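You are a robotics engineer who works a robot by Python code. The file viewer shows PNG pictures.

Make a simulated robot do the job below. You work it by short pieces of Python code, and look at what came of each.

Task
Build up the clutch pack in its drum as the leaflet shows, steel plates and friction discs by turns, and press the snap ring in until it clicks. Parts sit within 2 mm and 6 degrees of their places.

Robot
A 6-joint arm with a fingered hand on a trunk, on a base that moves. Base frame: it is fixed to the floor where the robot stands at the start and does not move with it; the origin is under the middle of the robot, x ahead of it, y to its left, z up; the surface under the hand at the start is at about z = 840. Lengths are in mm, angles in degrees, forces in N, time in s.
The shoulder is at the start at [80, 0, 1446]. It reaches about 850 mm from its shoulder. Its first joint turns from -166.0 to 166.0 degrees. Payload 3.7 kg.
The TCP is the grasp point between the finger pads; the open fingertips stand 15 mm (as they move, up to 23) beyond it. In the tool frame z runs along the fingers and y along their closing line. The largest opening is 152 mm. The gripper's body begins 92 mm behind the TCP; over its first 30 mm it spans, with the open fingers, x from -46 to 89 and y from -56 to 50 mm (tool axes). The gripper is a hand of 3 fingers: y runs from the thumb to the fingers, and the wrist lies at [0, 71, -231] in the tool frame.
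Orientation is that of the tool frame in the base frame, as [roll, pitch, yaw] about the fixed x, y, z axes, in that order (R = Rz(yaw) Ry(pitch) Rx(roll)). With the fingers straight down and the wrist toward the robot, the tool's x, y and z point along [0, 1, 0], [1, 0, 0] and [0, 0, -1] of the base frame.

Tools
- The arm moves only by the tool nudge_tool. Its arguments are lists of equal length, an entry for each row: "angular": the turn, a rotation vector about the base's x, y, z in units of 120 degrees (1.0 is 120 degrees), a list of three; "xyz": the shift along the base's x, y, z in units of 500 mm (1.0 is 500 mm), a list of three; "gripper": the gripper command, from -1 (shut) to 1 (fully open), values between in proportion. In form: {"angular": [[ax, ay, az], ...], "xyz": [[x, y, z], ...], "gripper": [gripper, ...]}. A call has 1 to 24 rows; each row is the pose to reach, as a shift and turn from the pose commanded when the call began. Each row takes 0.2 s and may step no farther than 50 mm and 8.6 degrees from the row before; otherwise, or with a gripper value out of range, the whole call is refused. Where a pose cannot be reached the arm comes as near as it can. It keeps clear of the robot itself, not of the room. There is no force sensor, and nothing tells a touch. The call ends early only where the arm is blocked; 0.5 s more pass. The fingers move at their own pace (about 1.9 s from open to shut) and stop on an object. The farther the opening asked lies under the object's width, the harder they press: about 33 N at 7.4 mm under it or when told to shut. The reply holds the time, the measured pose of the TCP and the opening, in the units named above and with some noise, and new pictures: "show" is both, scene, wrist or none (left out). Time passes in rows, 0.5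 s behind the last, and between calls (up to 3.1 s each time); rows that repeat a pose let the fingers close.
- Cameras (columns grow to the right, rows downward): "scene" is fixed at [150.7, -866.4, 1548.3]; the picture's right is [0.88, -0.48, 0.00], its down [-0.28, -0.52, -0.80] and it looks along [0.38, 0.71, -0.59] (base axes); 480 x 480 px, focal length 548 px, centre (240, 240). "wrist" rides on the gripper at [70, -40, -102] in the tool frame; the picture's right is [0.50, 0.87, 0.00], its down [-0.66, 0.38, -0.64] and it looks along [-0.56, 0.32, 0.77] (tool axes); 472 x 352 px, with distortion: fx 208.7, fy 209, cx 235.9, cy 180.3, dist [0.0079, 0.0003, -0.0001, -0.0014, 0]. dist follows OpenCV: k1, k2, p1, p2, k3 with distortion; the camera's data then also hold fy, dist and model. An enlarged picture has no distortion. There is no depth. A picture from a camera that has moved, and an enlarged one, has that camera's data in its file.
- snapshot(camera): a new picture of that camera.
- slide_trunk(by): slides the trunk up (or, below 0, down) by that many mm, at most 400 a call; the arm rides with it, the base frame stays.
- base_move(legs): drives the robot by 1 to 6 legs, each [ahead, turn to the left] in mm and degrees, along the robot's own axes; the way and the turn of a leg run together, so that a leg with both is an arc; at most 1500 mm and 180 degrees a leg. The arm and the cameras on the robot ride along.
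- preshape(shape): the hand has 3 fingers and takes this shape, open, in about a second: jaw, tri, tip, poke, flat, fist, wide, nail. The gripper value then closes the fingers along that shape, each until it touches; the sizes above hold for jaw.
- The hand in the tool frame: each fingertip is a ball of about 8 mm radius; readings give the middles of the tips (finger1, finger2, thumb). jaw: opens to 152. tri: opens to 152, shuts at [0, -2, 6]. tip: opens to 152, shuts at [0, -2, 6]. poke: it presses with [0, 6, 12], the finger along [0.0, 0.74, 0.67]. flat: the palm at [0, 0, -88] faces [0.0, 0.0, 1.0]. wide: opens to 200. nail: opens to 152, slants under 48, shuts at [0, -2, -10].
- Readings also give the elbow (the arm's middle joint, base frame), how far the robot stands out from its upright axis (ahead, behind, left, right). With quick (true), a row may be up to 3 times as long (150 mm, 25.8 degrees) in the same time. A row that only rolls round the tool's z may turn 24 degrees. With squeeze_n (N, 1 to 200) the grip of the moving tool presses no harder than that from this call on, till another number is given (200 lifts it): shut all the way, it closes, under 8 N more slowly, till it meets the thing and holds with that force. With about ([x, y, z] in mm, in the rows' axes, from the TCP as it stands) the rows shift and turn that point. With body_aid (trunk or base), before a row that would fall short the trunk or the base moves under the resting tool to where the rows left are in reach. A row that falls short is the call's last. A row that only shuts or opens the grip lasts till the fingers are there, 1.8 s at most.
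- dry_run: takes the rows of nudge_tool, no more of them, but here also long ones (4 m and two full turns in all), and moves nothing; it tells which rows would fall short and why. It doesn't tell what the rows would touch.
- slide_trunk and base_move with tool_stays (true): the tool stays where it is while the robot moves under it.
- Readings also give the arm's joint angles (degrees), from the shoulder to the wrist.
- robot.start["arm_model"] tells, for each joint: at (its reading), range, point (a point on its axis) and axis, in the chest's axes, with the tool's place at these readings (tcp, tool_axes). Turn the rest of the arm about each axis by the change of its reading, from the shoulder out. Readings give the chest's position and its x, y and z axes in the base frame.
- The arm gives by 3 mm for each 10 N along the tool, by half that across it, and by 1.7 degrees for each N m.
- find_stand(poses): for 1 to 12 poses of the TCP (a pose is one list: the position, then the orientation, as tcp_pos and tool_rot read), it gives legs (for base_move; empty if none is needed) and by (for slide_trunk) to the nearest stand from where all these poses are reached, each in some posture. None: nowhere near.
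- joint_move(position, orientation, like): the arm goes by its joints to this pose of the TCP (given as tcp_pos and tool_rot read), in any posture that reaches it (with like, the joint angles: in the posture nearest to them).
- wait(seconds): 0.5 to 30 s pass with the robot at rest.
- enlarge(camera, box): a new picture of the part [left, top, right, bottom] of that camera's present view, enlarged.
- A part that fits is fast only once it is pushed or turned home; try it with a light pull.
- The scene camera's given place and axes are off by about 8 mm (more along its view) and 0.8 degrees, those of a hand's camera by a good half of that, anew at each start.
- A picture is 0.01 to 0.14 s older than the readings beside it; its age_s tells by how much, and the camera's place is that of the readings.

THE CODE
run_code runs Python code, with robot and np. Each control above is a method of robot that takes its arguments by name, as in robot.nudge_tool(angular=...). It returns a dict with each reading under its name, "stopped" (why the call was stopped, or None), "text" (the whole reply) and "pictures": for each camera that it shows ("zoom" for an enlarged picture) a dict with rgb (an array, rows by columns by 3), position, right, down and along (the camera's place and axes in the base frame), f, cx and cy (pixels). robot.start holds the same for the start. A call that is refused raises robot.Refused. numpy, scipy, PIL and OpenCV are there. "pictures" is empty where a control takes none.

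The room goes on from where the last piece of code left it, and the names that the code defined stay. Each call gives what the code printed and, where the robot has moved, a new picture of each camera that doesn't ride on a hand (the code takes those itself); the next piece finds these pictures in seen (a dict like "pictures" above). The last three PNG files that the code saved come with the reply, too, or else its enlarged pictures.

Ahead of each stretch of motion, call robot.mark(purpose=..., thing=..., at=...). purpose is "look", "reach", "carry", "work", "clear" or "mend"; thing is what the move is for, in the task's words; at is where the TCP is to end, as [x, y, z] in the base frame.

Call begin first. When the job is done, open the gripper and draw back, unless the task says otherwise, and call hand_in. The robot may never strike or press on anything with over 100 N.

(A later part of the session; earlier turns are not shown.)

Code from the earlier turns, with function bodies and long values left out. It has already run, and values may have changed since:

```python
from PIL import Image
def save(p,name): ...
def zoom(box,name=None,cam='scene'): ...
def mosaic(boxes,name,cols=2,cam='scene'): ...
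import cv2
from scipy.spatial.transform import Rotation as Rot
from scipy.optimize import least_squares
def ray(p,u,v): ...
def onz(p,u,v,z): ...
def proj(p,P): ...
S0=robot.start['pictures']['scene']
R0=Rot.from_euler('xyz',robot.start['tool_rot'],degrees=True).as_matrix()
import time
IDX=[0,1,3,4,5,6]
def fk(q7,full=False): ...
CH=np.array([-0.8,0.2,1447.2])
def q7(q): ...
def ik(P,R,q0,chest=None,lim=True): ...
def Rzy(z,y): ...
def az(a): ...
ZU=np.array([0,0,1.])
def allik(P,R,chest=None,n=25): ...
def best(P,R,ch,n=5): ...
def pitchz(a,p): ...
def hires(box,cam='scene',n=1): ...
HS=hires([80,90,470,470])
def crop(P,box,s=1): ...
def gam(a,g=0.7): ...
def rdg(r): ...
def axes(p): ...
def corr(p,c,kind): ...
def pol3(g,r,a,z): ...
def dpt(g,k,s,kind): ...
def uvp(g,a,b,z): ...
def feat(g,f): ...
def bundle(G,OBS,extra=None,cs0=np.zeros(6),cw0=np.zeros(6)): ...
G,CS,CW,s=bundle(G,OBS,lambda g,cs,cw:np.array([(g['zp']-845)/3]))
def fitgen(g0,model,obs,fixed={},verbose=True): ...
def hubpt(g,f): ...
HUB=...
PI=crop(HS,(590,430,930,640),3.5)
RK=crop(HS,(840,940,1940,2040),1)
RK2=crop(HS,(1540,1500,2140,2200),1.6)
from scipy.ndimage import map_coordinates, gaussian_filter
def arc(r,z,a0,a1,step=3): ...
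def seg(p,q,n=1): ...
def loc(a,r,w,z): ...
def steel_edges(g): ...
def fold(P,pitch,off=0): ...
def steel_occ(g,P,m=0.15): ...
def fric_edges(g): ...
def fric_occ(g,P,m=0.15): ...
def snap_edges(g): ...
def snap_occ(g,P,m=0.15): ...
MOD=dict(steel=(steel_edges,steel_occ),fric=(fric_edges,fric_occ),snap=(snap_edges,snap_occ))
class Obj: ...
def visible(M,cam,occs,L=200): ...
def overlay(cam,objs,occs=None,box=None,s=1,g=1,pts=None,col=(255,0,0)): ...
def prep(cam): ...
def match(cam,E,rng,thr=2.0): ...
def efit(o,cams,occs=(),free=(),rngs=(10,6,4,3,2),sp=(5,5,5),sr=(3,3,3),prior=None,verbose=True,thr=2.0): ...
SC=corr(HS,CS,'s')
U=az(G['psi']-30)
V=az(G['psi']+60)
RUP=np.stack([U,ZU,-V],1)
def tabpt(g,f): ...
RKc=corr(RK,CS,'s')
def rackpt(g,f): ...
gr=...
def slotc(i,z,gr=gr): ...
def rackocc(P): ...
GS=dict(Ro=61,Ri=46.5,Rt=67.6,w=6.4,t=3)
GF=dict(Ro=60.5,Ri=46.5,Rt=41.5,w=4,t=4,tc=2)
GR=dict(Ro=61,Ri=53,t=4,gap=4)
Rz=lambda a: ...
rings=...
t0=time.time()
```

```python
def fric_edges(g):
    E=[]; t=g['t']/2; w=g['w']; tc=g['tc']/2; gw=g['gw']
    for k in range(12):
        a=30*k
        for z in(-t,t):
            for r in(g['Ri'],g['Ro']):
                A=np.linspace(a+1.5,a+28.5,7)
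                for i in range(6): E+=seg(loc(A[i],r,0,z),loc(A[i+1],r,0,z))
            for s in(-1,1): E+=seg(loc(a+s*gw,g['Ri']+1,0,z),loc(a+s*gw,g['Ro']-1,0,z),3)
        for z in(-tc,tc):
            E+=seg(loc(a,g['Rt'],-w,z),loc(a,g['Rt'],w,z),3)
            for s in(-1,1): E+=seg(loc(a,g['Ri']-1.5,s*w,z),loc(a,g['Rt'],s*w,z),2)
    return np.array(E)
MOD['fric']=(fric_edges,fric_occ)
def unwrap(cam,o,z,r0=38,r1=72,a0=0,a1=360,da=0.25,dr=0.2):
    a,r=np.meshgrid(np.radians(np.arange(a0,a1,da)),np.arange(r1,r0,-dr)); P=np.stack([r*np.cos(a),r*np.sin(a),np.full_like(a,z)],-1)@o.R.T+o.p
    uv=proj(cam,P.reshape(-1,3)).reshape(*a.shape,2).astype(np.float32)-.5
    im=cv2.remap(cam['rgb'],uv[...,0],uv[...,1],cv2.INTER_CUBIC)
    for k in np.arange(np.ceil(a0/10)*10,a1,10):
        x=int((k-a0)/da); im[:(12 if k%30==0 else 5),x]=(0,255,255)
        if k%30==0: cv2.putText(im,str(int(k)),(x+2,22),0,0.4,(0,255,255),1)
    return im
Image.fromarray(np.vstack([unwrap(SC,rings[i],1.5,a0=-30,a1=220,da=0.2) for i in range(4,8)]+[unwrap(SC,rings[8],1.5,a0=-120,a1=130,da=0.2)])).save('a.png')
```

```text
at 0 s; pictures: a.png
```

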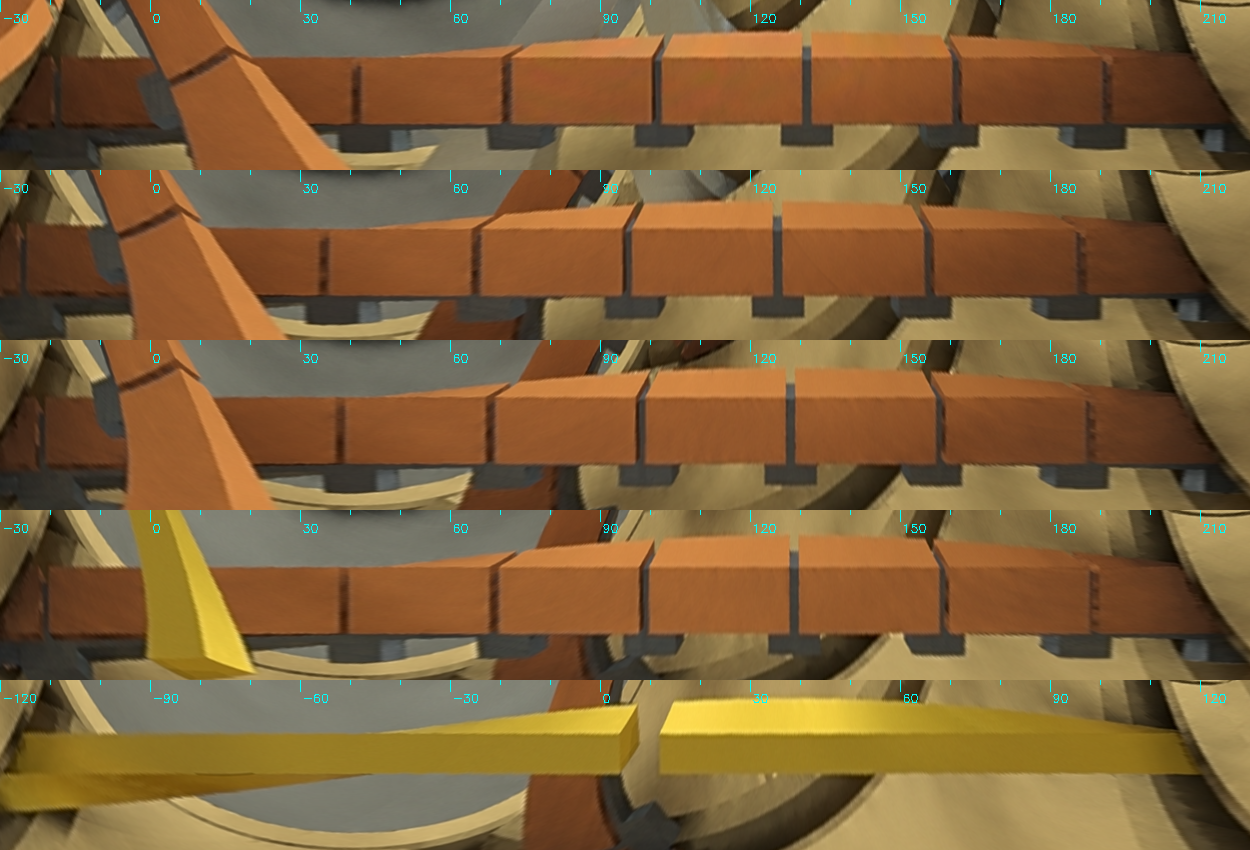

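```python
GF=dict(Ro=60.67,Ri=47.35,Rt=41.8,w=3.8,t=3,tc=1.4,gw=0.9)
for i,a in zip(range(4,9),[11.3,5.4,8.1,8.8,8]):
    rings[i].R=rings[i].R@Rz(a)
    if i<8: rings[i].g=dict(GF)
for i in range(8,3,-1):
    o=rings[i]; fr=dict(fric=('Ro','Ri','Rt','w','t','tc','gw'),snap=('Ro','Ri','t','gap'))[o.kind]
    rings[i]=efit(o,[SC],[r_ for j,r_ in enumerate(rings) if i<j<=i+3]+[rackocc],free=fr,sp=(3,3,0.05),sr=(1,0.3,2),rngs=(4,2,2))
RK2c=corr(RK2,CS,'s')
g=fitgen(dict(x=590,y=-540,z=911.5,rx=0,ry=0,rz=0,Rt=67.4,w=6.45,t=6),tabpt,[(RK2c,[((180,1,1),291,782),((180,1,-1),259,752),((180,-1,1),300,726),((180,-1,-1),268,700),((120,1,-1),454,377),((120,1,1),486,402),((120,-1,-1),514,306),((120,-1,1),546,332),((60,1,-1),764,116),((60,1,1),797,140),((60,-1,1),836,134),((60,-1,-1),805,110),((0,1,1),887,264),((0,-1,1),872,319)],1.)],fixed=dict(Rt=67.4))
blk=Obj('steel',dict(rings[0].g,t=g['t']),[g['x'],g['y'],g['z']],RUP@Rot.from_euler('xyz',[g['rx'],g['ry'],g['rz']],degrees=True).as_matrix())
def pist_edges(g):
    return np.array(arc(g['Ro']-.5,0,0,360,4)+arc(g['Rr'],0,0,360,4)+arc(g['Rr'],-g['d'],0,360,4)+arc(g['Rh'],-g['d'],0,360,6)+arc(g['Rh'],-g['h'],0,360,6)+arc(g['Ro']-.3,-g['h'],0,360,4))
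def pist_occ(g,P,m=.2):
    r=np.hypot(P[...,0],P[...,1]); z=P[...,2]
    return (z>-g['h']+m)&(r<g['Ro']-.6)&(((r>g['Rr']+m)&(z<-m))|((r>g['Rh']+m)&(z<-g['d']-m)))
MOD['pist']=(pist_edges,pist_occ)
PIc=corr(PI,CS,'s'); a=onz(PIc,100,325,854); b=onz(PIc,1098,290,854); print((a+b)/2,np.linalg.norm(a-b)/2)
pist=Obj('pist',dict(Ro=61.5,Rr=48.5,Rh=23.5,d=3.5,h=10),(a+b)/2,np.eye(3))
pist=efit(pist,[SC],free=('Ro','Rr','Rh','d','h'),sp=(3,3,.05),sr=(.1,.1,.01),rngs=(6,4,2,2))
Image.fromarray(overlay(SC,[pist],box=(590,430,930,640),s=3.5)).save('a.png')
for dz in [-50,-100,-150,-200]:
  for dx in [0,60]:
    ch=CH+[dx,0,dz]; print('=== trunk',dz,'fwd',dx)
    for ya in [40,70,100,130,160,-140,-110,-80]:
        a=best([pist.p[0],pist.p[1],855],Rzy(-ZU,az(ya)),ch); 
        if a: print(ya,'piston',a,' drum',best([490,-62,915],Rzy(-ZU,az(ya)),ch),' hub',best([374,100,885],Rzy(-ZU,az(ya)),ch))
```

```text
snap n [179] inl 177 p [ 573.24 -472.86  910.52] dx [-0.02  0.    0.    0.01  0.   -0.18] sd [0.17 0.06 0.03 0.05 0.06 0.09] {'Ro': 61.39, 'Ri': 53.43, 't': 2.97, 'gap': 4.01}
fric n [231] inl 219 p [ 567.8  -443.71  909.96] dx [-0.01 -0.07  0.   -0.    0.03 -0.11] sd [0.06 0.1  0.03 0.04 0.04 0.06] {'Ro': 60.74, 'Ri': 47.38, 'Rt': 41.53, 'w': 4.12, 't': 3.0, 'tc': 1.48, 'gw': 0.93}
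fric n [221] inl 212 p [ 562.47 -414.54  910.  ] dx [ 0.02 -0.06  0.    0.    0.01 -0.1 ] sd [0.06 0.1  0.03 0.05 0.04 0.07] {'Ro': 60.73, 'Ri': 47.36, 'Rt': 41.52, 'w': 4.15, 't': 3.01, 'tc': 1.5, 'gw': 0.95}
fric n [224] inl 216 p [ 557.09 -385.37  910.04] dx [ 0.15 -0.92  0.   -0.36  0.1  -0.3 ] sd [0.05 0.09 0.03 0.05 0.04 0.06] {'Ro': 60.72, 'Ri': 47.36, 'Rt': 41.54, 'w': 4.12, 't': 3.01, 'tc': 1.52, 'gw': 0.93}
fric n [227] inl 217 p [ 551.67 -356.24  910.13] dx [-0.   -0.1   0.   -0.03  0.04 -0.1 ] sd [0.05 0.09 0.03 0.05 0.05 0.07] {'Ro': 60.72, 'Ri': 47.34, 'Rt': 41.57, 'w': 4.12, 't': 3.05, 'tc': 1.56, 'gw': 0.93}
rms 1.02 {'x': 585.36, 'y': -530.06, 'z': 909.22, 'rx': 0.2, 'ry': -0.03, 'rz': 0.09, 'Rt': 67.4, 'w': 6.42, 't': 5.76}
[648.44 250.17 854.  ] 60.43847799527883
pist n [256] inl 218 p [649.37 252.15 854.  ] dx [ 0.93  1.97  0.    0.02  0.04 -0.  ] sd [0.06 0.1  0.03 0.05 0.05 0.01] {'Ro': 60.96, 'Rr': 48.41, 'Rh': 23.57, 'd': 2.92, 'h': 11.93}
=== trunk -50 fwd 0
=== trunk -50 fwd 60
-140 piston [[-24, 40, 41, 15, -43, 157]]  drum [[20, 5, 111, 34, -93, 129]]  hub [[-17, -18, 127, 15, -72, 157]]
-110 piston [[-21, 51, 19, 40, -49, 109]]  drum [[21, 11, 104, 43, -110, 105]]  hub [[-9, -13, 124, 34, -89, 125]]
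=== trunk -100 fwd 0
=== trunk -100 fwd 60
160 piston [[-32, 44, 45, -34, -66, -120]]  drum [[8, 4, 124, -8, -89, -170]]  hub [[-36, -11, 133, -33, -96, -135]]
-140 piston [[-24, 38, 57, 12, -56, 161]]  drum [[20, 9, 119, 35, -102, 135]]  hub [[-17, -15, 136, 15, -84, 160]]
-110 piston [[-21, 43, 47, 32, -65, 123]]  drum []  hub [[-9, -10, 133, 35, -98, 132]]
=== trunk -150 fwd 0
-140 piston [[-22, 53, 37, 15, -52, 157]]  drum [[17, 21, 112, 34, -105, 141]]  hub [[-13, 0, 135, 17, -98, 161]]
=== trunk -150 fwd 60
130 piston [[-33, 53, 36, -40, -85, -95]]  drum [[1, 12, 127, -30, -107, -149]]  hub []
160 piston [[-32, 43, 57, -32, -76, -127]]  drum [[8, 10, 130, -8, -101, -172]]  hub [[-36, -6, 141, -34, -107, -142]]
-140 piston [[-24, 38, 67, 11, -67, 164]]  drum [[20, 14, 124, 37, -111, 142]]  hub [[-17, -9, 144, 15, -97, 164]]
-110 piston [[-21, 43, 59, 30, -75, 130]]  drum []  hub [[-9, -5, 140, 36, -109, 139]]
-80 piston [[-19, 52, 39, 40, -85, 98]]  drum []  hub []
=== trunk -200 fwd 0
160 piston [[-29, 59, 35, -31, -68, -126]]  drum [[6, 24, 122, -9, -106, -172]]  hub [[-28, 9, 138, -32, -114, -153]]
-140 piston [[-22, 53, 49, 13, -64, 160]]  drum [[17, 27, 116, 36, -113, 146]]  hub [[-13, 7, 141, 18, -110, 165]]
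-110 piston [[-19, 60, 32, 33, -69, 123]]  drum []  hub []
=== trunk -200 fwd 60
130 piston [[-33, 53, 48, -40, -94, -102]]  drum []  hub []
160 piston [[-32, 45, 65, -31, -84, -132]]  drum []  hub []
-140 piston [[-24, 40, 74, 10, -76, 165]]  drum []  hub []
-110 piston [[-21, 44, 66, 29, -83, 134]]  drum []  hub []
-80 piston [[-19, 52, 50, 39, -94, 105]]  drum []  hub []
at 0 s; pictures: a.png
```

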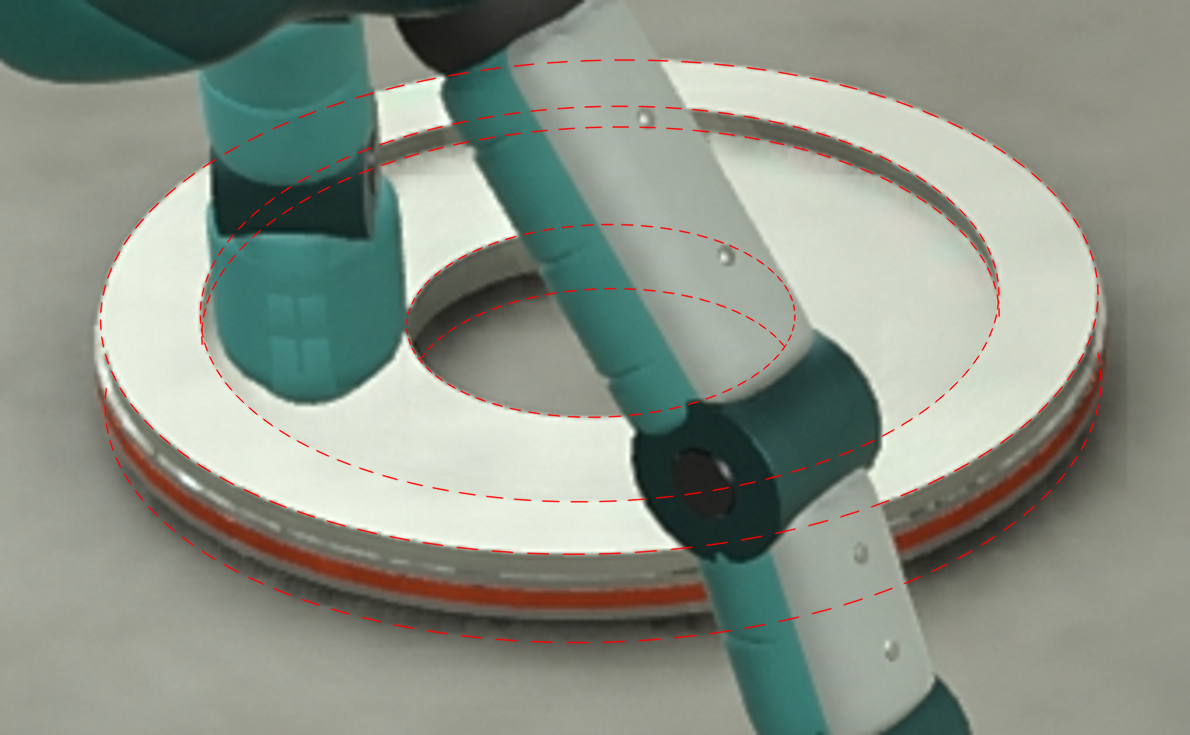

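```python
from scipy.spatial.transform import Slerp
class St: pass
ST=St(); ST.P=np.array([529.4,84.1,923.0]); ST.R=R0.copy(); ST.g=1.0; ST.last=robot.start
def gv(w): return float(np.clip(w/76.-1,-1,1))
def ang(R1,R2): return np.degrees(Rot.from_matrix(R2@R1.T).magnitude())
def plan(wps,P0=None,R0_=None,g0=None):
    """wps: (P,R,grip,mm per row[,deg per row]); straight legs"""
    P=ST.P if P0 is None else P0; R=ST.R if R0_ is None else R0_; g=ST.g if g0 is None else g0; rows=[]
    for w in wps:
        P1=P if w[0] is None else np.array(w[0],float); R1=R if w[1] is None else w[1]; g1=g if w[2] is None else w[2]
        n=max(1,int(np.ceil(max(np.linalg.norm(P1-P)/w[3],ang(R,R1)/(w[4] if len(w)>4 else 8.3))-1e-6)))
        sl=Slerp([0,1],Rot.from_matrix([R,R1]))
        for k in range(1,n+1): rows.append((P+(P1-P)*k/n,sl(k/n).as_matrix(),g1))
        P,R,g=P1,R1,g1
    return rows
def args(rows):
    return dict(angular=[(Rot.from_matrix(R@ST.R.T).as_rotvec(degrees=True)/120).tolist() for P,R,g in rows],xyz=[((P-ST.P)/500).tolist() for P,R,g in rows],gripper=[float(g) for P,R,g in rows])
def rep(r):
    P,R=rdg(r); print('t',r['clock'],'stopped',r['stopped'],'tcp',P,'err',P-ST.P,'rot err',Rot.from_matrix(R@ST.R.T).as_rotvec(degrees=True),'w',r['gripper_width'],'tips',r['fingertips'],'q',r['joint angles'],'chest',r['chest position'])
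def go(rows,**kw):
    while rows:
        n=len(rows); k=n if n<=24 else int(np.ceil(n/np.ceil(n/24))); part,rows=rows[:k],rows[k:]
        r=robot.nudge_tool(**args(part),**kw); ST.P,ST.R,ST.g=part[-1]; ST.last=r
        if r['stopped']: print('STOPPED',r['text']); rep(r); raise RuntimeError('stopped')
    rep(r); return r
def dry(rows): r=robot.dry_run(**args(rows)); print(r['text'])
def check(rows,q=None,ch=None,show=True):
    q=np.array(ST.last['joint angles'])[IDX] if q is None else q; c0=np.array(ST.last['chest position']) if ch is None else ch
    A=np.array(ST.last['chest axes']).T; out=[]
    for P,R,g in rows:
        q,e=ik(A.T@(P-c0),A.T@R,q,np.zeros(3)); out.append(np.r_[q,e])
    out=np.array(out)
    if show: print('rows',len(rows),'max err %.1f'%out[:,6].max(),'min',out[:,:6].min(0).round(),'max',out[:,:6].max(0).round(),'end',out[-1,:6].round(),'max step',np.abs(np.diff(out[:,:6],axis=0)).max().round(1) if len(rows)>1 else 0)
    return out
def Rdown(ya): return Rzy(-ZU,az(ya))
rows=plan([([580,150,1000],Rdown(-65),1,45),([645,248,1062],Rdown(-130),1,45)])
o=check(rows); print(o.round()); dry(rows)
```

```text
rows 16 max err 0.0 min [ -20.   47.   25.   12. -115.   18.] max [ -8.  53.  54.  40. -68. 149.] end [-20.  53.  50.  20. -68. 149.] max step 9.3
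[[  -9.   51.   25.   12. -115.   18.    0.]
 [  -9.   51.   27.   17. -114.   27.    0.]
 [  -8.   51.   30.   22. -114.   36.    0.]
 [  -8.   50.   33.   27. -113.   45.    0.]
 [  -8.   49.   37.   32. -112.   54.    0.]
 [  -9.   49.   41.   35. -110.   64.    0.]
 [  -9.   48.   45.   38. -107.   73.    0.]
 [  -9.   47.   48.   40. -104.   81.    0.]
 [ -10.   47.   50.   40. -100.   89.    0.]
 [ -11.   47.   52.   40.  -95.   97.    0.]
 [ -12.   47.   53.   39.  -90.  106.    0.]
 [ -14.   48.   54.   37.  -86.  114.    0.]
 [ -15.   48.   54.   34.  -81.  122.    0.]
 [ -17.   49.   54.   30.  -76.  131.    0.]
 [ -19.   51.   53.   25.  -72.  139.    0.]
 [ -20.   53.   50.   20.  -68.  149.    0.]]
every row is in reach
fingertips at the last pose, as now bent (base frame): [[675.0, 169.0, 1056.0], [563.0, 263.0, 1056.0], [700.0, 312.0, 1056.0]]
at 0 s; pictures: scene
```

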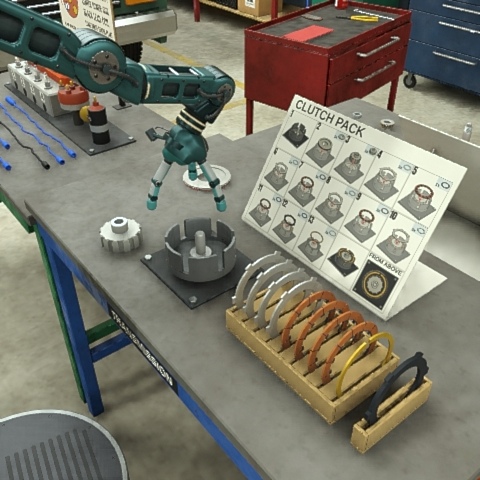

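```python
def grab(cam,box,s):
    W,H,f0,cx0,cy0=(480,480,548.2,240,240) if cam=='scene' else (472,352,208.7,235.9,180.3)
    l,t,r_,b=box; tw,th=W/s,H/s
    def starts(a,b,w,M):
        if b-a<=w: return [min(max((a+b-w)/2,0),M-w)]
        n=int(np.ceil((b-a-w)/(w*0.9)))+1; return np.clip(np.linspace(a,b-w,n),0,M-w)
    Wc,Hc=int((r_-l)*s),int((b-t)*s); F=f0*s; CX=(cx0-l)*s; CY=(cy0-t)*s
    acc=np.zeros((Hc,Wc,3),np.float32); cnt=np.zeros((Hc,Wc),np.float32)
    for x in starts(l,r_,tw,W):
        for y in starts(t,b,th,H):
            z=zoom([float(x),float(y),float(x+tw),float(y+th)],cam=cam); k=F/z['f']; h,w=z['rgb'].shape[:2]
            M=np.float32([[k,0,CX-z['cx']*k+.5*k-.5],[0,k,CY-z['cy']*k+.5*k-.5]])
            wt=np.minimum(np.minimum.outer(np.minimum(np.arange(h),np.arange(h)[::-1]),np.minimum(np.arange(w),np.arange(w)[::-1]))+.01,40).astype(np.float32)
            wt=cv2.warpAffine(wt,M,(Wc,Hc)); acc+=cv2.warpAffine(z['rgb'].astype(np.float32),M,(Wc,Hc),flags=cv2.INTER_CUBIC,borderMode=cv2.BORDER_REPLICATE)*wt[...,None]; cnt+=wt
    P={k:np.array(z[k],float) for k in('position','right','down','along')}; P.update(f=F,cx=CX,cy=CY,rgb=np.clip(acc/np.maximum(cnt,1e-6)[...,None],0,255).astype(np.uint8),cam=cam,rd={k:v for k,v in ST.last.items() if k not in('pictures','text')},age=z.get('age_s'))
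    return P
def grabw(s=2.6,box=(0,0,472,352)): return grab('wrist',box,s)
def grabs(P,half=40,s=6):
    uv=proj(corr(S0,CS,'s'),P); c0=np.floor(uv.min(0)-half); c1=np.ceil(uv.max(0)+half)
    return grab('scene',(max(c0[0],0),max(c0[1],0),min(c1[0],480),min(c1[1],480)),s)
def trunk(by,**kw):
    r=robot.slide_trunk(by=by,**kw); ST.last=r
    if not kw.get('tool_stays'): ST.P=ST.P+[0,0,by]
    rep(r); return r
WV=[grabw()]; SV=[dict(HS,cam='scene',rd=robot.start)]
robot.mark(purpose='reach',thing='piston',at=[649,252,857])
r=go(rows)
```

```text
t 3.9 stopped None tcp [ 644.7  248.3 1062.2] err [-0.3  0.3  0.2] rot err [-0.14 -0.01 -0.  ] w 152.1 tips [[72.8, 41.2, 5.7], [-72.5, 41.8, 5.8], [-0.7, -84.0, 5.7]] q [-20.6, 52.6, 0.0, 50.7, 19.8, -68.4, 149.0] chest [-0.9, 0.1, 1447.2]
at 4 s; pictures: scene, 068_zoom.png, 069_zoom.png, 070_zoom.png
```

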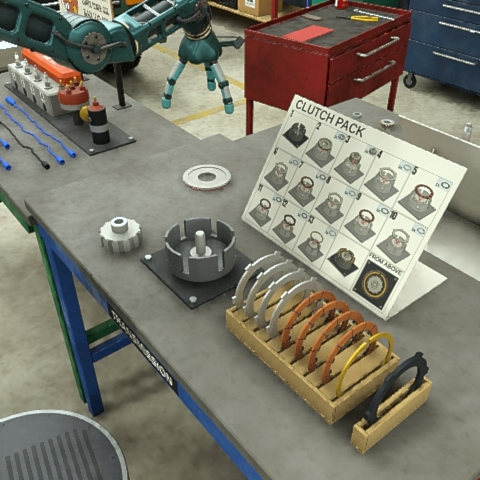

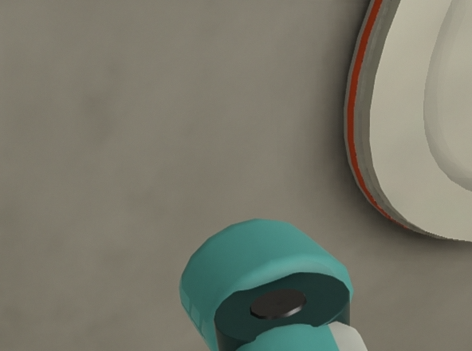

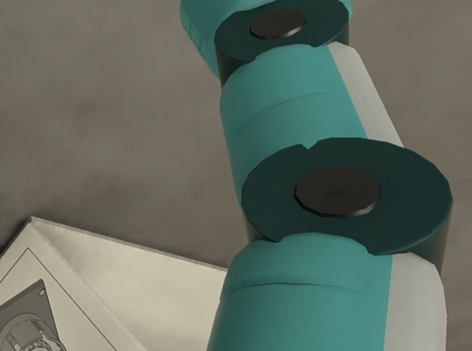

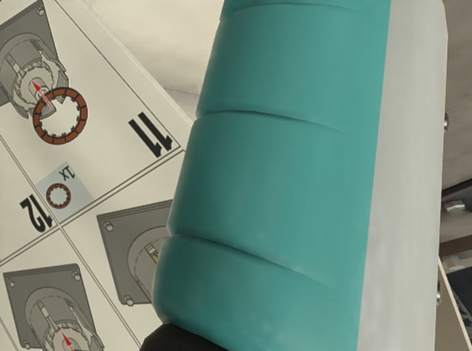

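```python
def tipsw(r):
    P,R=rdg(r); return np.array(r['fingertips'])@R.T+P
WV.append(grabw()); SV.append(grabs(tipsw(ST.last),half=14))
r=trunk(-150)
WV.append(grabw()); SV.append(grabs(np.vstack([tipsw(r),[649,252,850]]),half=28))
save(WV[1],'a.png'); save(WV[2],'b.png'); save(SV[2],'c.png')
```

```text
t 6.1 stopped None tcp [645.1 248.4 912.4] err [0.1 0.4 0.4] rot err [-0.06 -0.08  0.1 ] w 152.1 tips [[72.8, 41.2, 5.7], [-72.5, 41.8, 5.8], [-0.7, -84.0, 5.7]] q [-20.5, 52.8, 0.0, 50.6, 19.8, -68.4, 148.8] chest [0.6, -0.8, 1295.3]
at 6 s; pictures: scene, a.png, b.png, c.png
```

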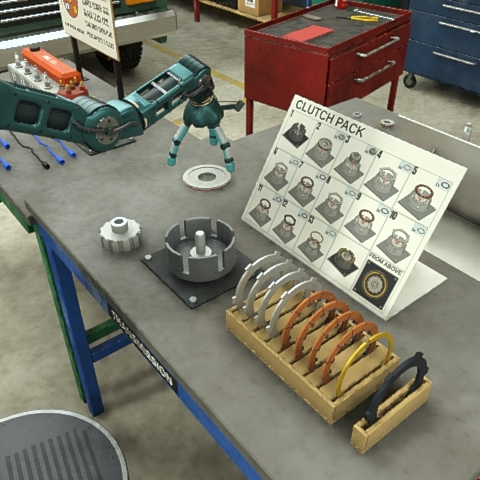

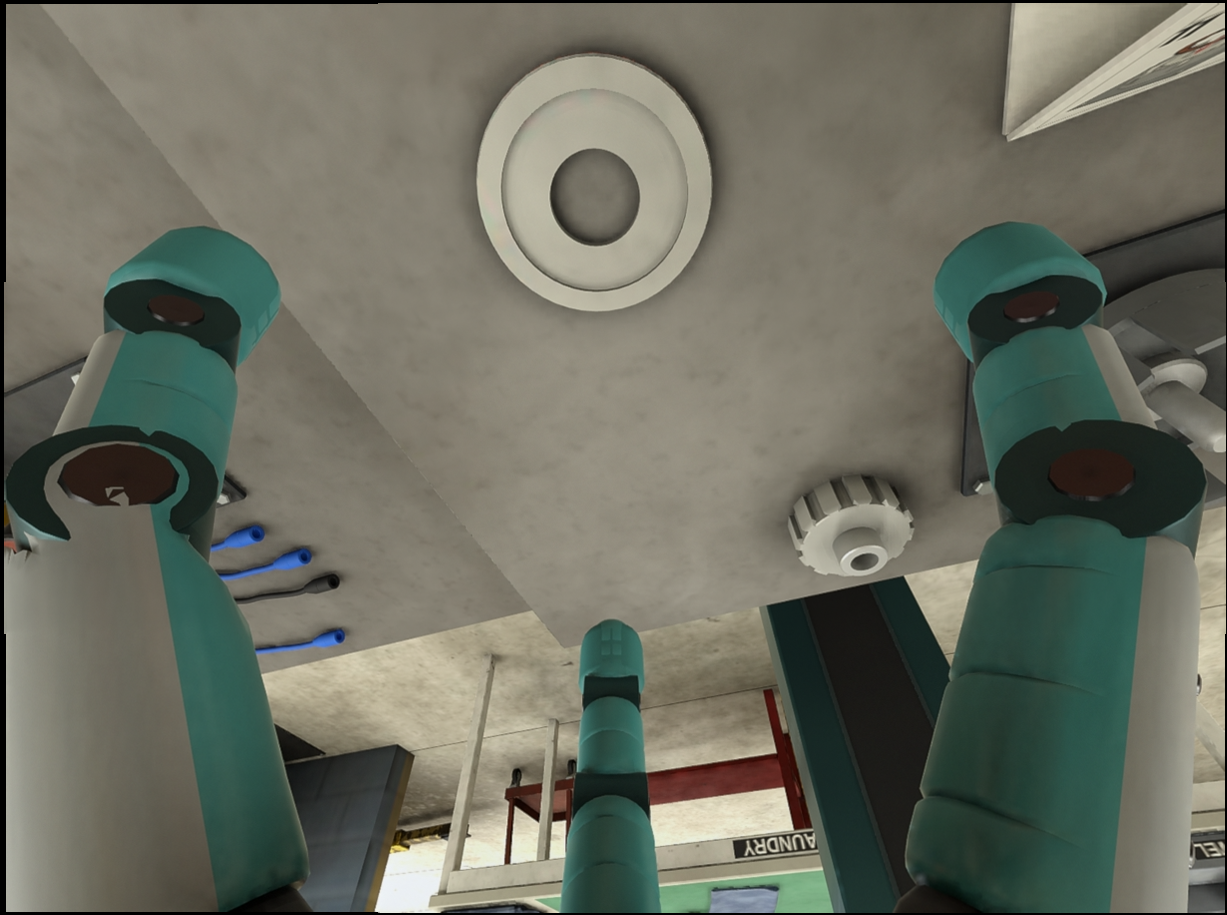

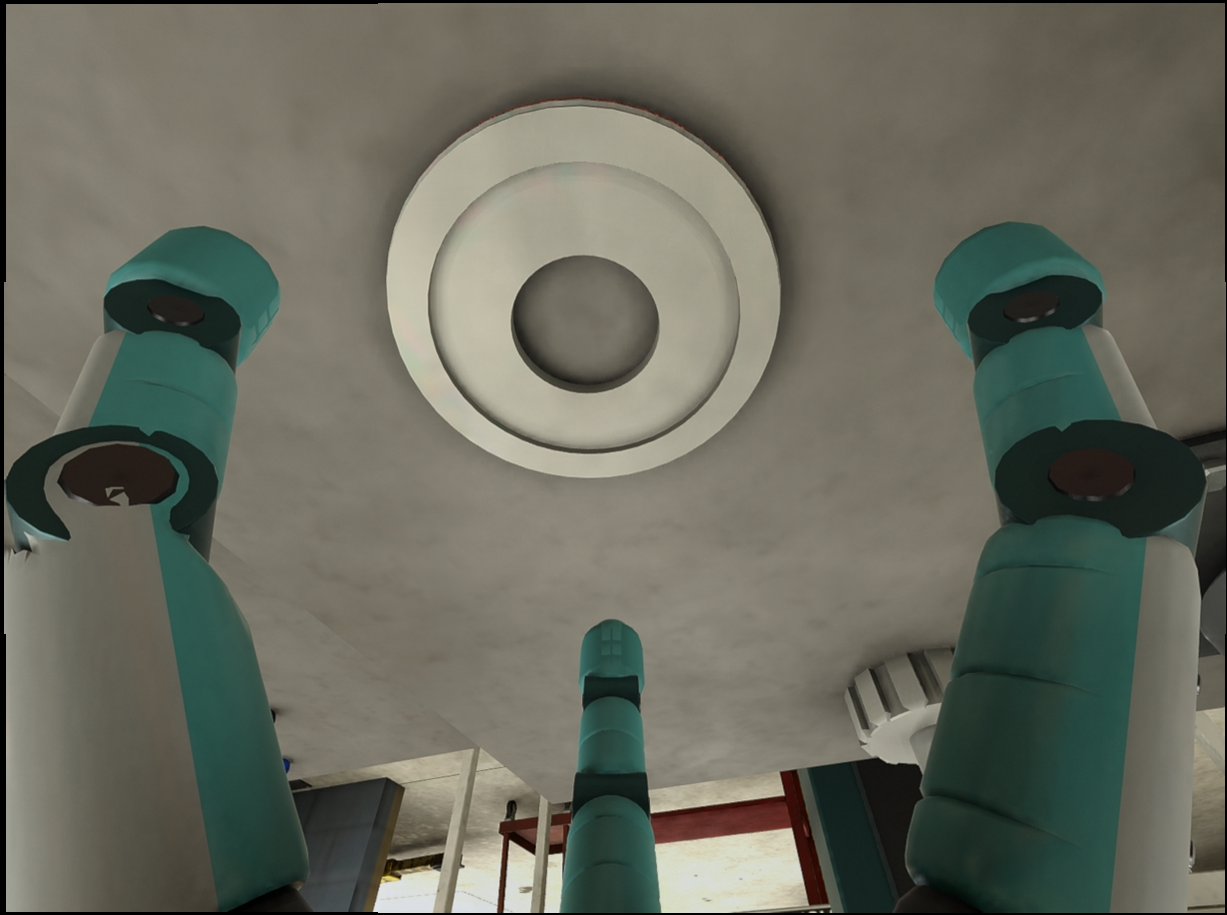

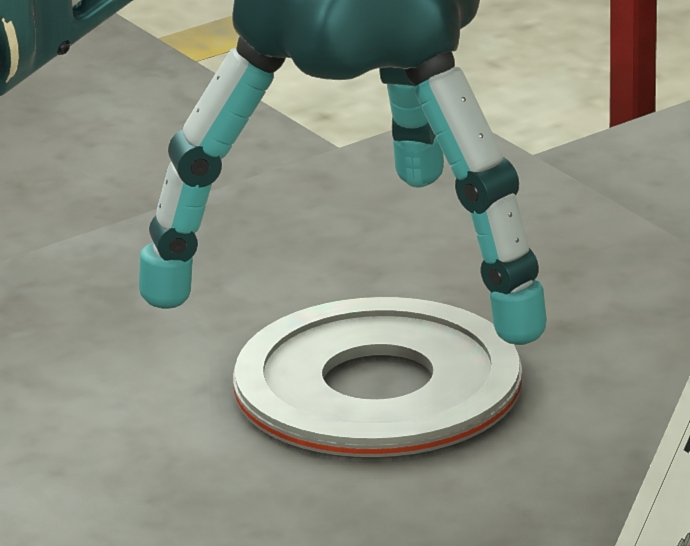

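```python
def hub_edges(g):
    E=[]
    for k in range(12):
        a=30*k+15   # teeth between the grooves; grooves at multiples of 30
        E+=seg(loc(a,g['Rt'],-g['w'],0),loc(a,g['Rt'],g['w'],0),3)+seg(loc(a,g['Rtt'],-g['wt'],g['h']),loc(a,g['Rtt'],g['wt'],g['h']),2)
        for s in(-1,1):
            E+=seg(loc(a,g['Rt'],s*g['w'],1),loc(a,g['Rt'],s*g['w'],g['hc']),5)+seg(loc(a,g['Rt'],s*g['w'],g['hc']),loc(a,g['Rtt'],s*g['wt'],g['h']),1)
            E+=seg(loc(a,g['Rtt'],s*g['wt'],g['h']),loc(a,g['Rr']-.6,s*g['wt'],g['h']),1)
        A=np.linspace(a+7,a+23,4)
        for i in range(3): E+=seg(loc(A[i],g['Rr']-.6,0,g['h']),loc(A[i+1],g['Rr']-.6,0,g['h']))
    E+=arc(g['Rh'],g['hb'],0,360,15)+arc(g['Rb']-.8,g['hb'],0,360,10)
    return np.array(E)
def hub_occ(g,P,m=.2):
    r,x,y=fold(P,30,15); z=P[...,2]; c=np.clip((z-g['hc'])/(g['h']-g['hc']),0,1)
    return (z>m)&(r>g['Rh']+m)&(((z<g['h']-m)&((r<g['Rr']-.8)|((x<g['Rt']+(g['Rtt']-g['Rt'])*c-m)&(abs(y)<g['w']+(g['wt']-g['w'])*c-m))))|((r<g['Rb']-1)&(z<g['hb']-m)))
def drum_edges(g):
    # origin: axis at the rim's height; x toward a slot
    E=[]; sb=-g['D']; zc=-g['c']
    for k in range(6):
        a=60*k
        Ao=np.linspace(a+g['at'],a+60-g['at'],4); Ai=np.linspace(a+g['ati'],a+60-g['ati'],4); Ab=np.linspace(a+g['a'],a+60-g['a'],4)
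        Ao[1:3]=Ab[1:3]; Ai[1:3]=Ab[1:3]
        for i in range(3):
            E+=seg(loc(Ao[i],g['Ro'],0,0),loc(Ao[i+1],g['Ro'],0,0),3)+seg(loc(Ai[i],g['Rit'],0,0),loc(Ai[i+1],g['Rit'],0,0),3)
        for s in(-1,1):
            E+=seg(loc(a+s*g['at'],g['Ro'],0,0),loc(a+s*g['ati'],g['Rit'],0,0),1)
            E+=seg(loc(a+s*g['a'],g['Ro'],0,sb),loc(a+s*g['a'],g['Ro'],0,zc),6)+seg(loc(a+s*g['ai'],g['Ri'],0,sb),loc(a+s*g['ai'],g['Ri'],0,zc),6)
        for r in(g['Ro'],g['Ri']): E+=seg(loc(a-5,r,0,sb),loc(a+5,r,0,sb),2)
    A=np.arange(0,361,6)
    for i in range(60): E+=seg(loc(A[i],g['Ro'],0,-g['Db']),loc(A[i+1],g['Ro'],0,-g['Db']))
    E+=arc(g['rs'],g['zs'],0,360,20)
    return np.array(E)
def drum_occ(g,P,m=.3):
    r,x,y=fold(P,60); z=P[...,2]; c=np.clip((z+g['c'])/g['c'],0,1)
    wall=(z<-m)&(z>-g['Db']+m)&(r<g['Ro']-.8)&(r>g['Ri']+(g['Rit']-g['Ri'])*c+m)&((z<-g['D']-m)|(abs(y)>7.4+2*c+m))
    return wall|((r<g['Ro']-.8)&(z<-g['D']-9.3)&(z>-g['Db']+m))|((r<9.6-2.8*np.clip((z-g['zs']+4)/4,0,1))&(z<g['zs']-m)&(z>-g['Db']))
def base_edges(g):
    E=[]; c=[uv*np.array([g['pu'],g['pv'],0]) for uv in np.array([[1,1,0],[-1,1,0],[-1,-1,0],[1,-1,0],[1,1,0]])]
    for i in range(4):
        d=(c[i+1]-c[i])*0.02; E+=seg(c[i]+d,c[i+1]-d,30)
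    return np.array(E)
MOD['hub']=(hub_edges,hub_occ); MOD['drum']=(drum_edges,drum_occ)
_ec={}
def ledges(kind,g):
    k=(kind,tuple(sorted(g.items())))
    if k not in _ec:
        if len(_ec)>400: _ec.clear()
        _ec[k]=MOD[kind][0](g)
    return _ec[k]
Obj.edges=lambda s: ledges(s.kind,s.g)@s.R.T+s.p
def capsocc(segs):
    def f(P):
        o=np.zeros(P.shape[:-1],bool)
        for a,b,r in segs:
            d=b-a; t=np.clip((P-a)@d/(d@d),0,1); o|=np.linalg.norm(P-a-t[...,None]*d,axis=-1)<r
        return o
    return f
def handsegs(rd,m=0,skiptip=False):
    P,R=rdg(rd); S=[]
    for t in np.array(rd['fingertips']):
        r=np.hypot(t[0],t[1]); e=np.array([t[0],t[1],0])/r; z=np.array([0,0,1.])
        dip=t-z*18; b=e*30+z*-82; d=dip-b; L=np.linalg.norm(d); l1,l2=50.,32.
        a=(l1*l1-l2*l2+L*L)/(2*L); h=np.sqrt(max(l1*l1-a*a,0)); n=np.array([0,0,0.])+e*(d@z)/L-z*(d@e)/L; pip=b+d/L*min(a,l1)+n*h
        if not skiptip: S.append((t,dip,10.5+m))
        S+=[(dip,pip,11+m),(pip,b,14+m)]
    S.append((np.array([0,0,-125.]),np.array([0,0,-126.]),48+m)); S.append((np.array([0,15,-150.]),np.array([0,71,-231.]),42+m))
    return [(R@a+P,R@b+P,r) for a,b,r in S]
def handocc(rd,m=1.5): return capsocc(handsegs(rd,m))
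def tip_edges(rd,cam,g):
    """outline of the three fingertip caps: rounded cylinders"""
    P,R=rdg(rd); E=[]; z=R[:,2]
    for t in np.array(rd['fingertips']):
        e=np.array([t[0],t[1],0]); e/=np.linalg.norm(e); c=R@(t+e*g['dr'])+P+z*(g['ze']-g['rho'])
        v=c-cam['position']; v/=np.linalg.norm(v); a=np.cross(v,z); a/=np.linalg.norm(a); b=np.cross(a,v); b*=np.sign(b@z)
        pts=[]
        for th in np.radians(np.linspace(0,180,13)):
            n=a*np.cos(th)+b*np.sin(th); n=n-v*g['rf']/np.linalg.norm(c-cam['position']); n/=np.linalg.norm(n)
            nr=n-z*(n@z); pts.append(c+g['rho']*n+(g['rf']-g['rho'])*nr/np.linalg.norm(nr))
        pts=[pts[0]-z*k for k in(9,6,3)]+pts+[pts[-1]-z*k for k in(3,6,9)]
        E+=list(zip(pts[:-1],pts[1:]))
    return np.array(E)
class Tips:
    def __init__(s,rd,cam,g): s.E=tip_edges(rd,cam,g)
    def edges(s): return s.E
TG=dict(dr=0,ze=9,rho=7.5,rf=10.2)
hub=Obj('hub',dict(Rt=44.57,w=6.39,hc=26.38,Rtt=42.45,wt=3.52,h=29.55,Rr=40.6,hb=49.4,Rh=10.18,Rb=17.8),[HUB['cx'],HUB['cy'],844],Rz(HUB['psi']-15))
drum=Obj('drum',dict(Ro=G['Ro'],Ri=G['Ri'],Rit=G['Rit'],a=G['a'],ai=G['ai'],at=G['at'],ati=G['ati'],D=G['zr']-G['zsb'],c=G['zr']-G['zc'],Db=55.5,rs=7.3,zs=G['zs']-G['zr']),[G['cx'],G['cy'],G['zr']],Rz(G['psi']))
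pist.g['h']=9
def cc(v): return corr(v,CS if v['cam']=='scene' else CW,0)
def show(views,objs,name,boxes=None,s=1,cols=1,tips=True):
    ims=[]
    for i,v in enumerate(views):
        c=cc(v); im=overlay(c,objs,objs+[handocc(v['rd'])],box=boxes[i] if boxes else None,s=s)
        if tips:
            c2=dict(crop(c,boxes[i] if boxes else (0,0,c['rgb'].shape[1],c['rgb'].shape[0]),s),rgb=im); im=overlay(c2,[Tips(v['rd'],c,TG)],[],col=(255,255,0))
        ims.append(im)
    h=max(i.shape[0] for i in ims); w=max(i.shape[1] for i in ims); M=np.zeros(((len(ims)+cols-1)//cols*h,cols*w,3),np.uint8)
    for k,i in enumerate(ims): M[k//cols*h:k//cols*h+i.shape[0],k%cols*w:k%cols*w+i.shape[1]]=i
    Image.fromarray(M).save(name)
show(WV,[pist,hub,drum],'a.png',s=0.65,cols=2); show(SV,[pist,hub,drum],'b.png',boxes=[(50,400,1000,1200),(0,0)+SV[1]['rgb'].shape[1::-1],(0,0)+SV[2]['rgb'].shape[1::-1]],cols=2,s=0.85)
```

```text
at 6 s; pictures: a.png, b.png
```

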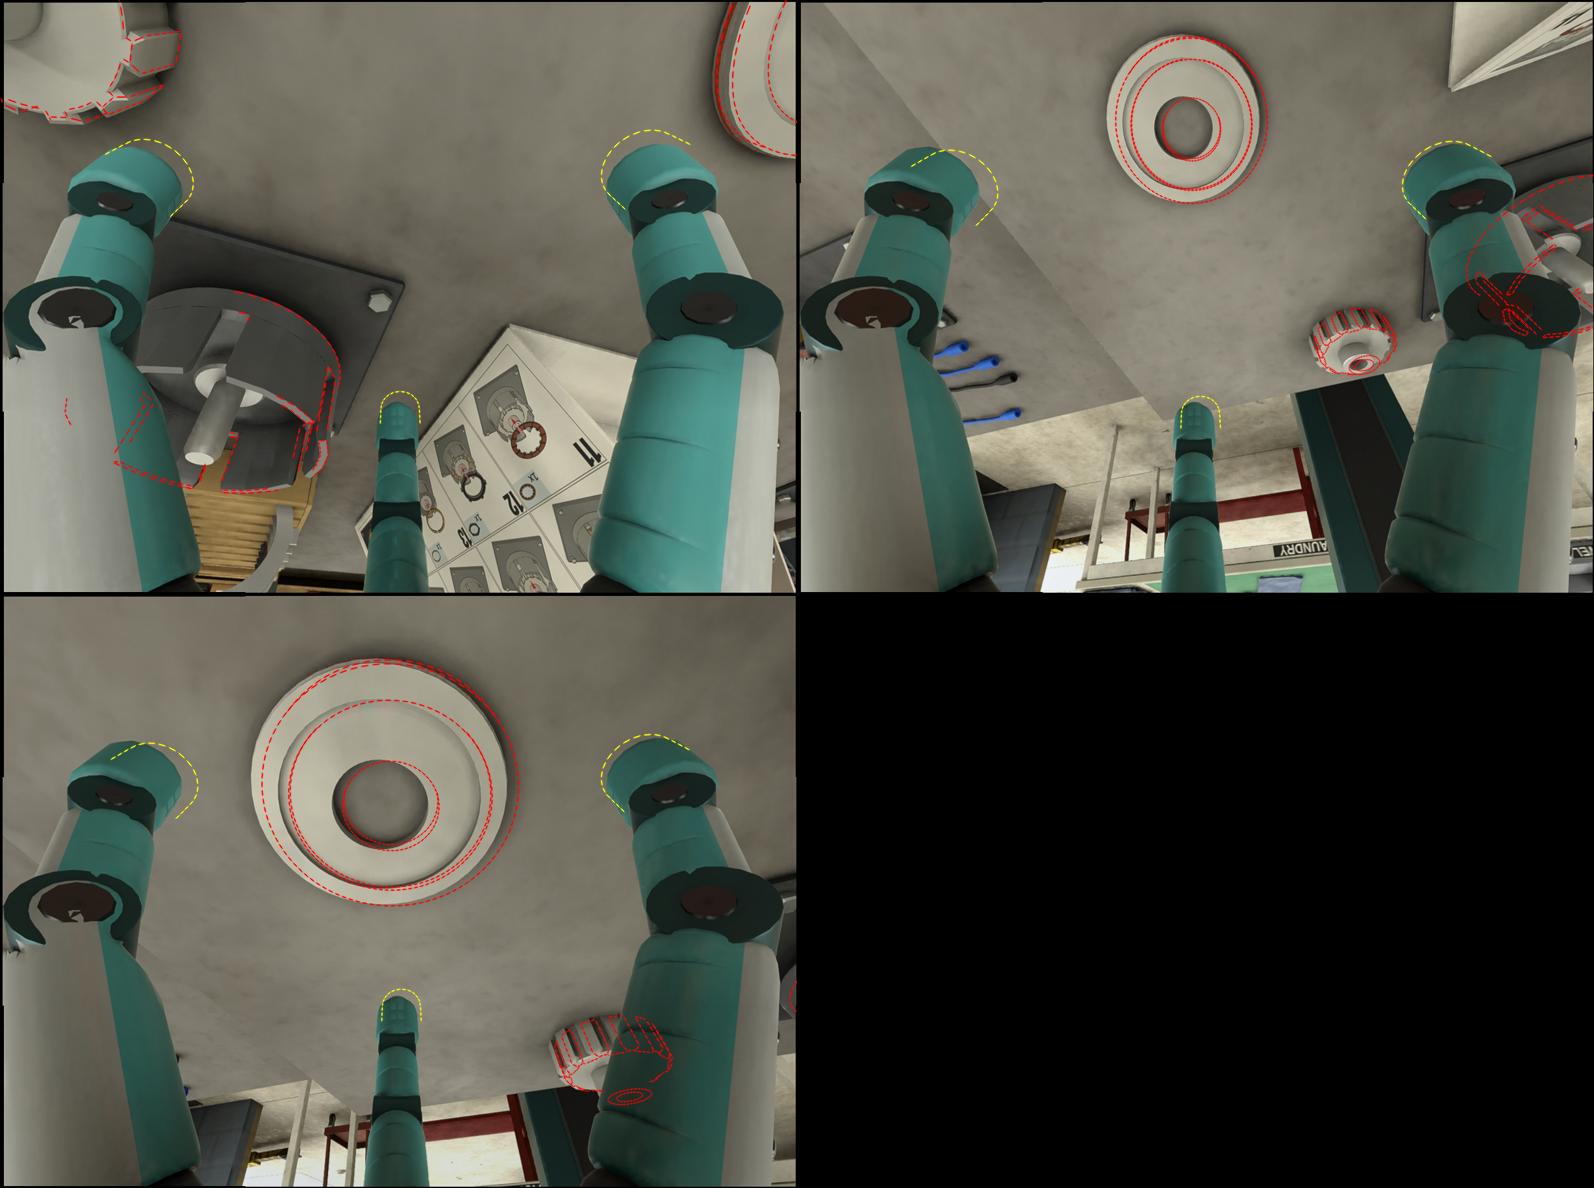

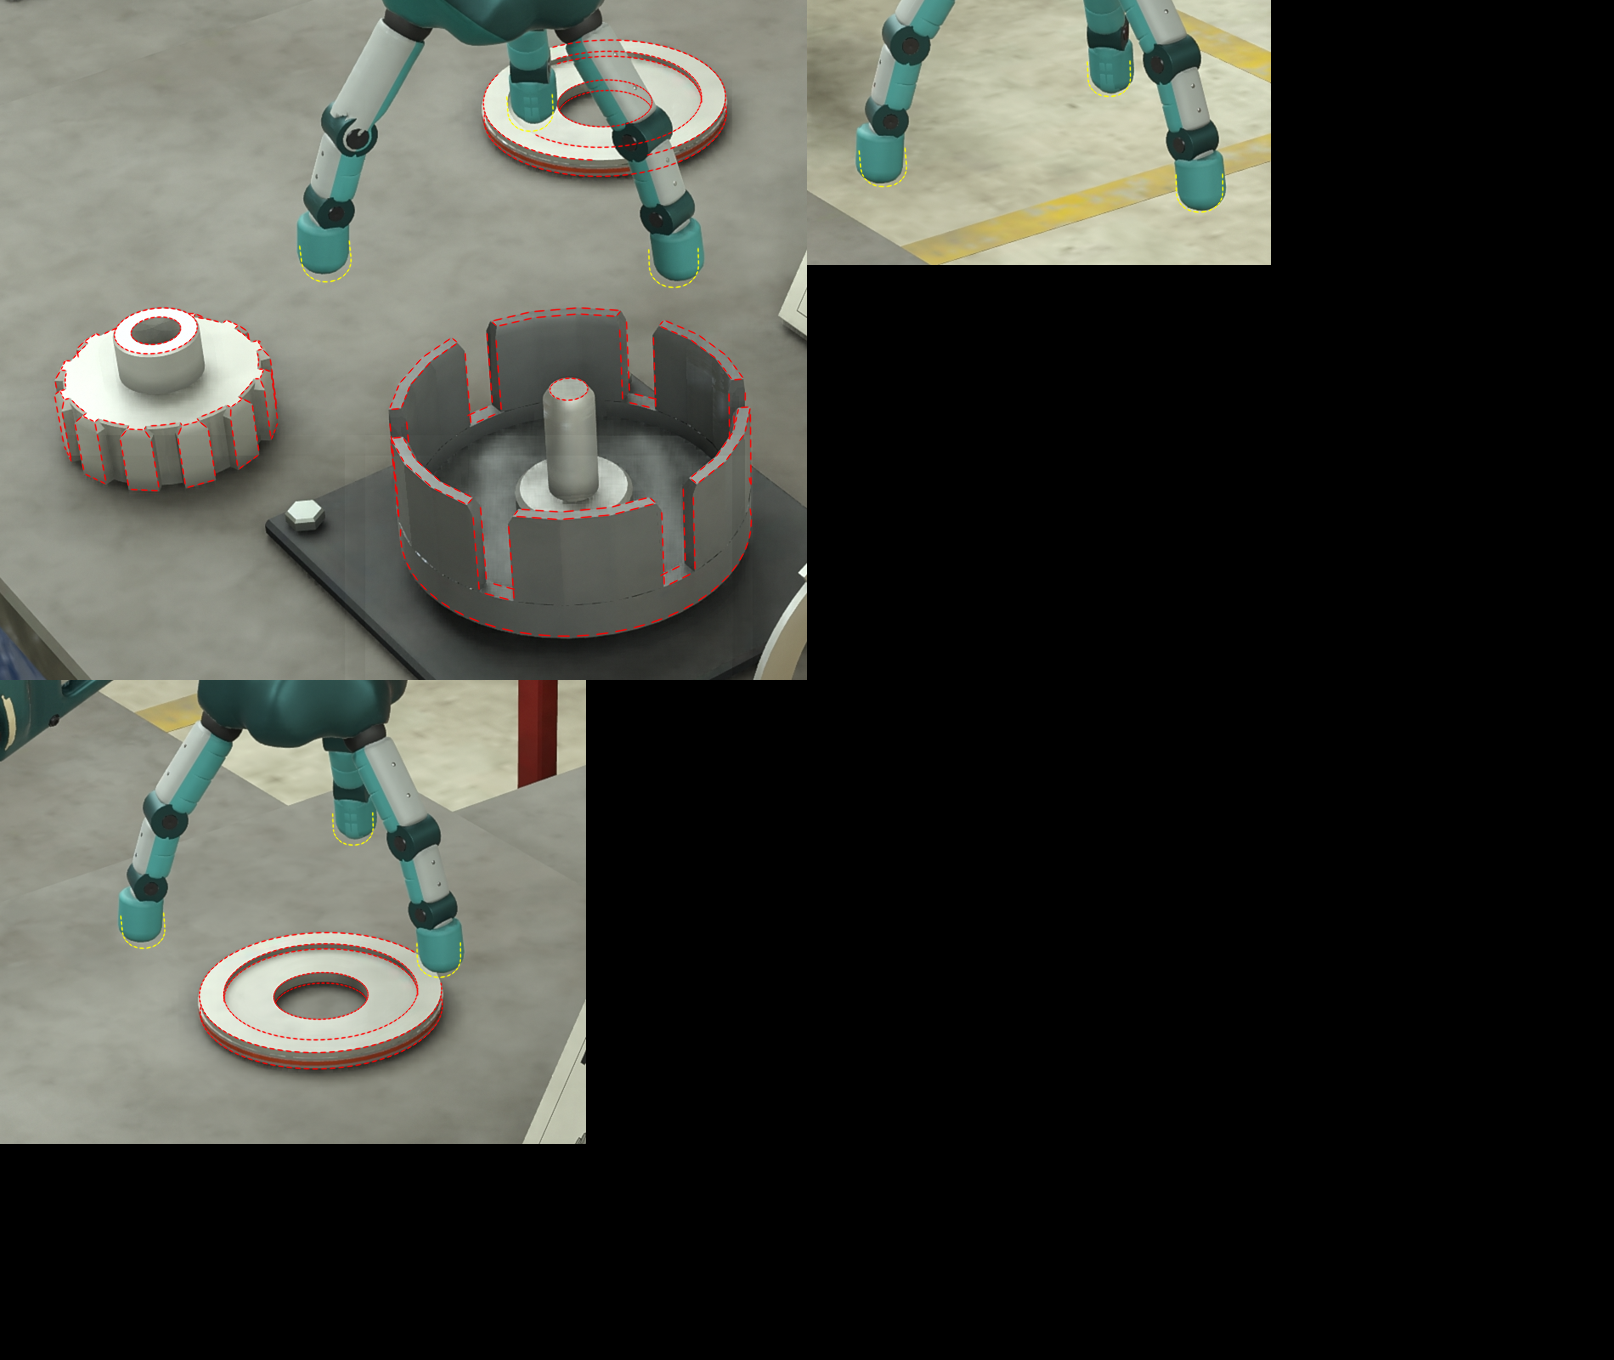

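```python
for v in WV:
    P,R=rdg(v['rd']); print(R.T@(v['position']-P), (R.T@axes(v)).T.ravel().round(4).tolist(), v['age'], v['rd']['tcp_pos'],v['rd']['tool_rot'],v['position'])
for k in range(3):
    r=robot.snapshot(camera='wrist'); p=r['pictures']['wrist']; print([k for k in r],p['position'],p['along'].tolist())
print(WV[2]['along'].tolist())
```

```text
[  68.5  -38.8 -102.2] [0.4994, 0.8664, -0.0009, -0.6635, 0.3817, -0.6436, -0.5573, 0.322, 0.7654] 0.036 [529.2, 84.1, 922.7] [180.0, 0.0, 90.0] [ 490.4  152.6 1024.9]
[  69.91  -41.49 -101.25] [0.4993, 0.8665, 0.0002, -0.6638, 0.3826, -0.6426, -0.5569, 0.3207, 0.7662] 0.036 [644.7, 248.3, 1062.2] [179.9, -0.1, -40.0] [ 724.9  235.4 1163.5]
[  70.34  -40.81 -101.68] [0.4999, 0.8661, -0.0015, -0.6633, 0.3818, -0.6437, -0.5569, 0.3228, 0.7653] 0.03 [645.1, 248.4, 912.4] [-180.0, -0.1, -39.9] [ 725.1  234.7 1014.2]
['stopped', 'text', 'taken', 'pictures'] [ 725.1  234.7 1014.2] [-0.6333, 0.1087, -0.7663]
['stopped', 'text', 'taken', 'pictures'] [ 725.1  234.7 1014.2] [-0.6333, 0.1087, -0.7663]
['stopped', 'text', 'taken', 'pictures'] [ 725.1  234.7 1014.2] [-0.6333, 0.1087, -0.7663]
[-0.6333, 0.1087, -0.7663]
at 6 s; pictures: none, as the robot has not moved
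```

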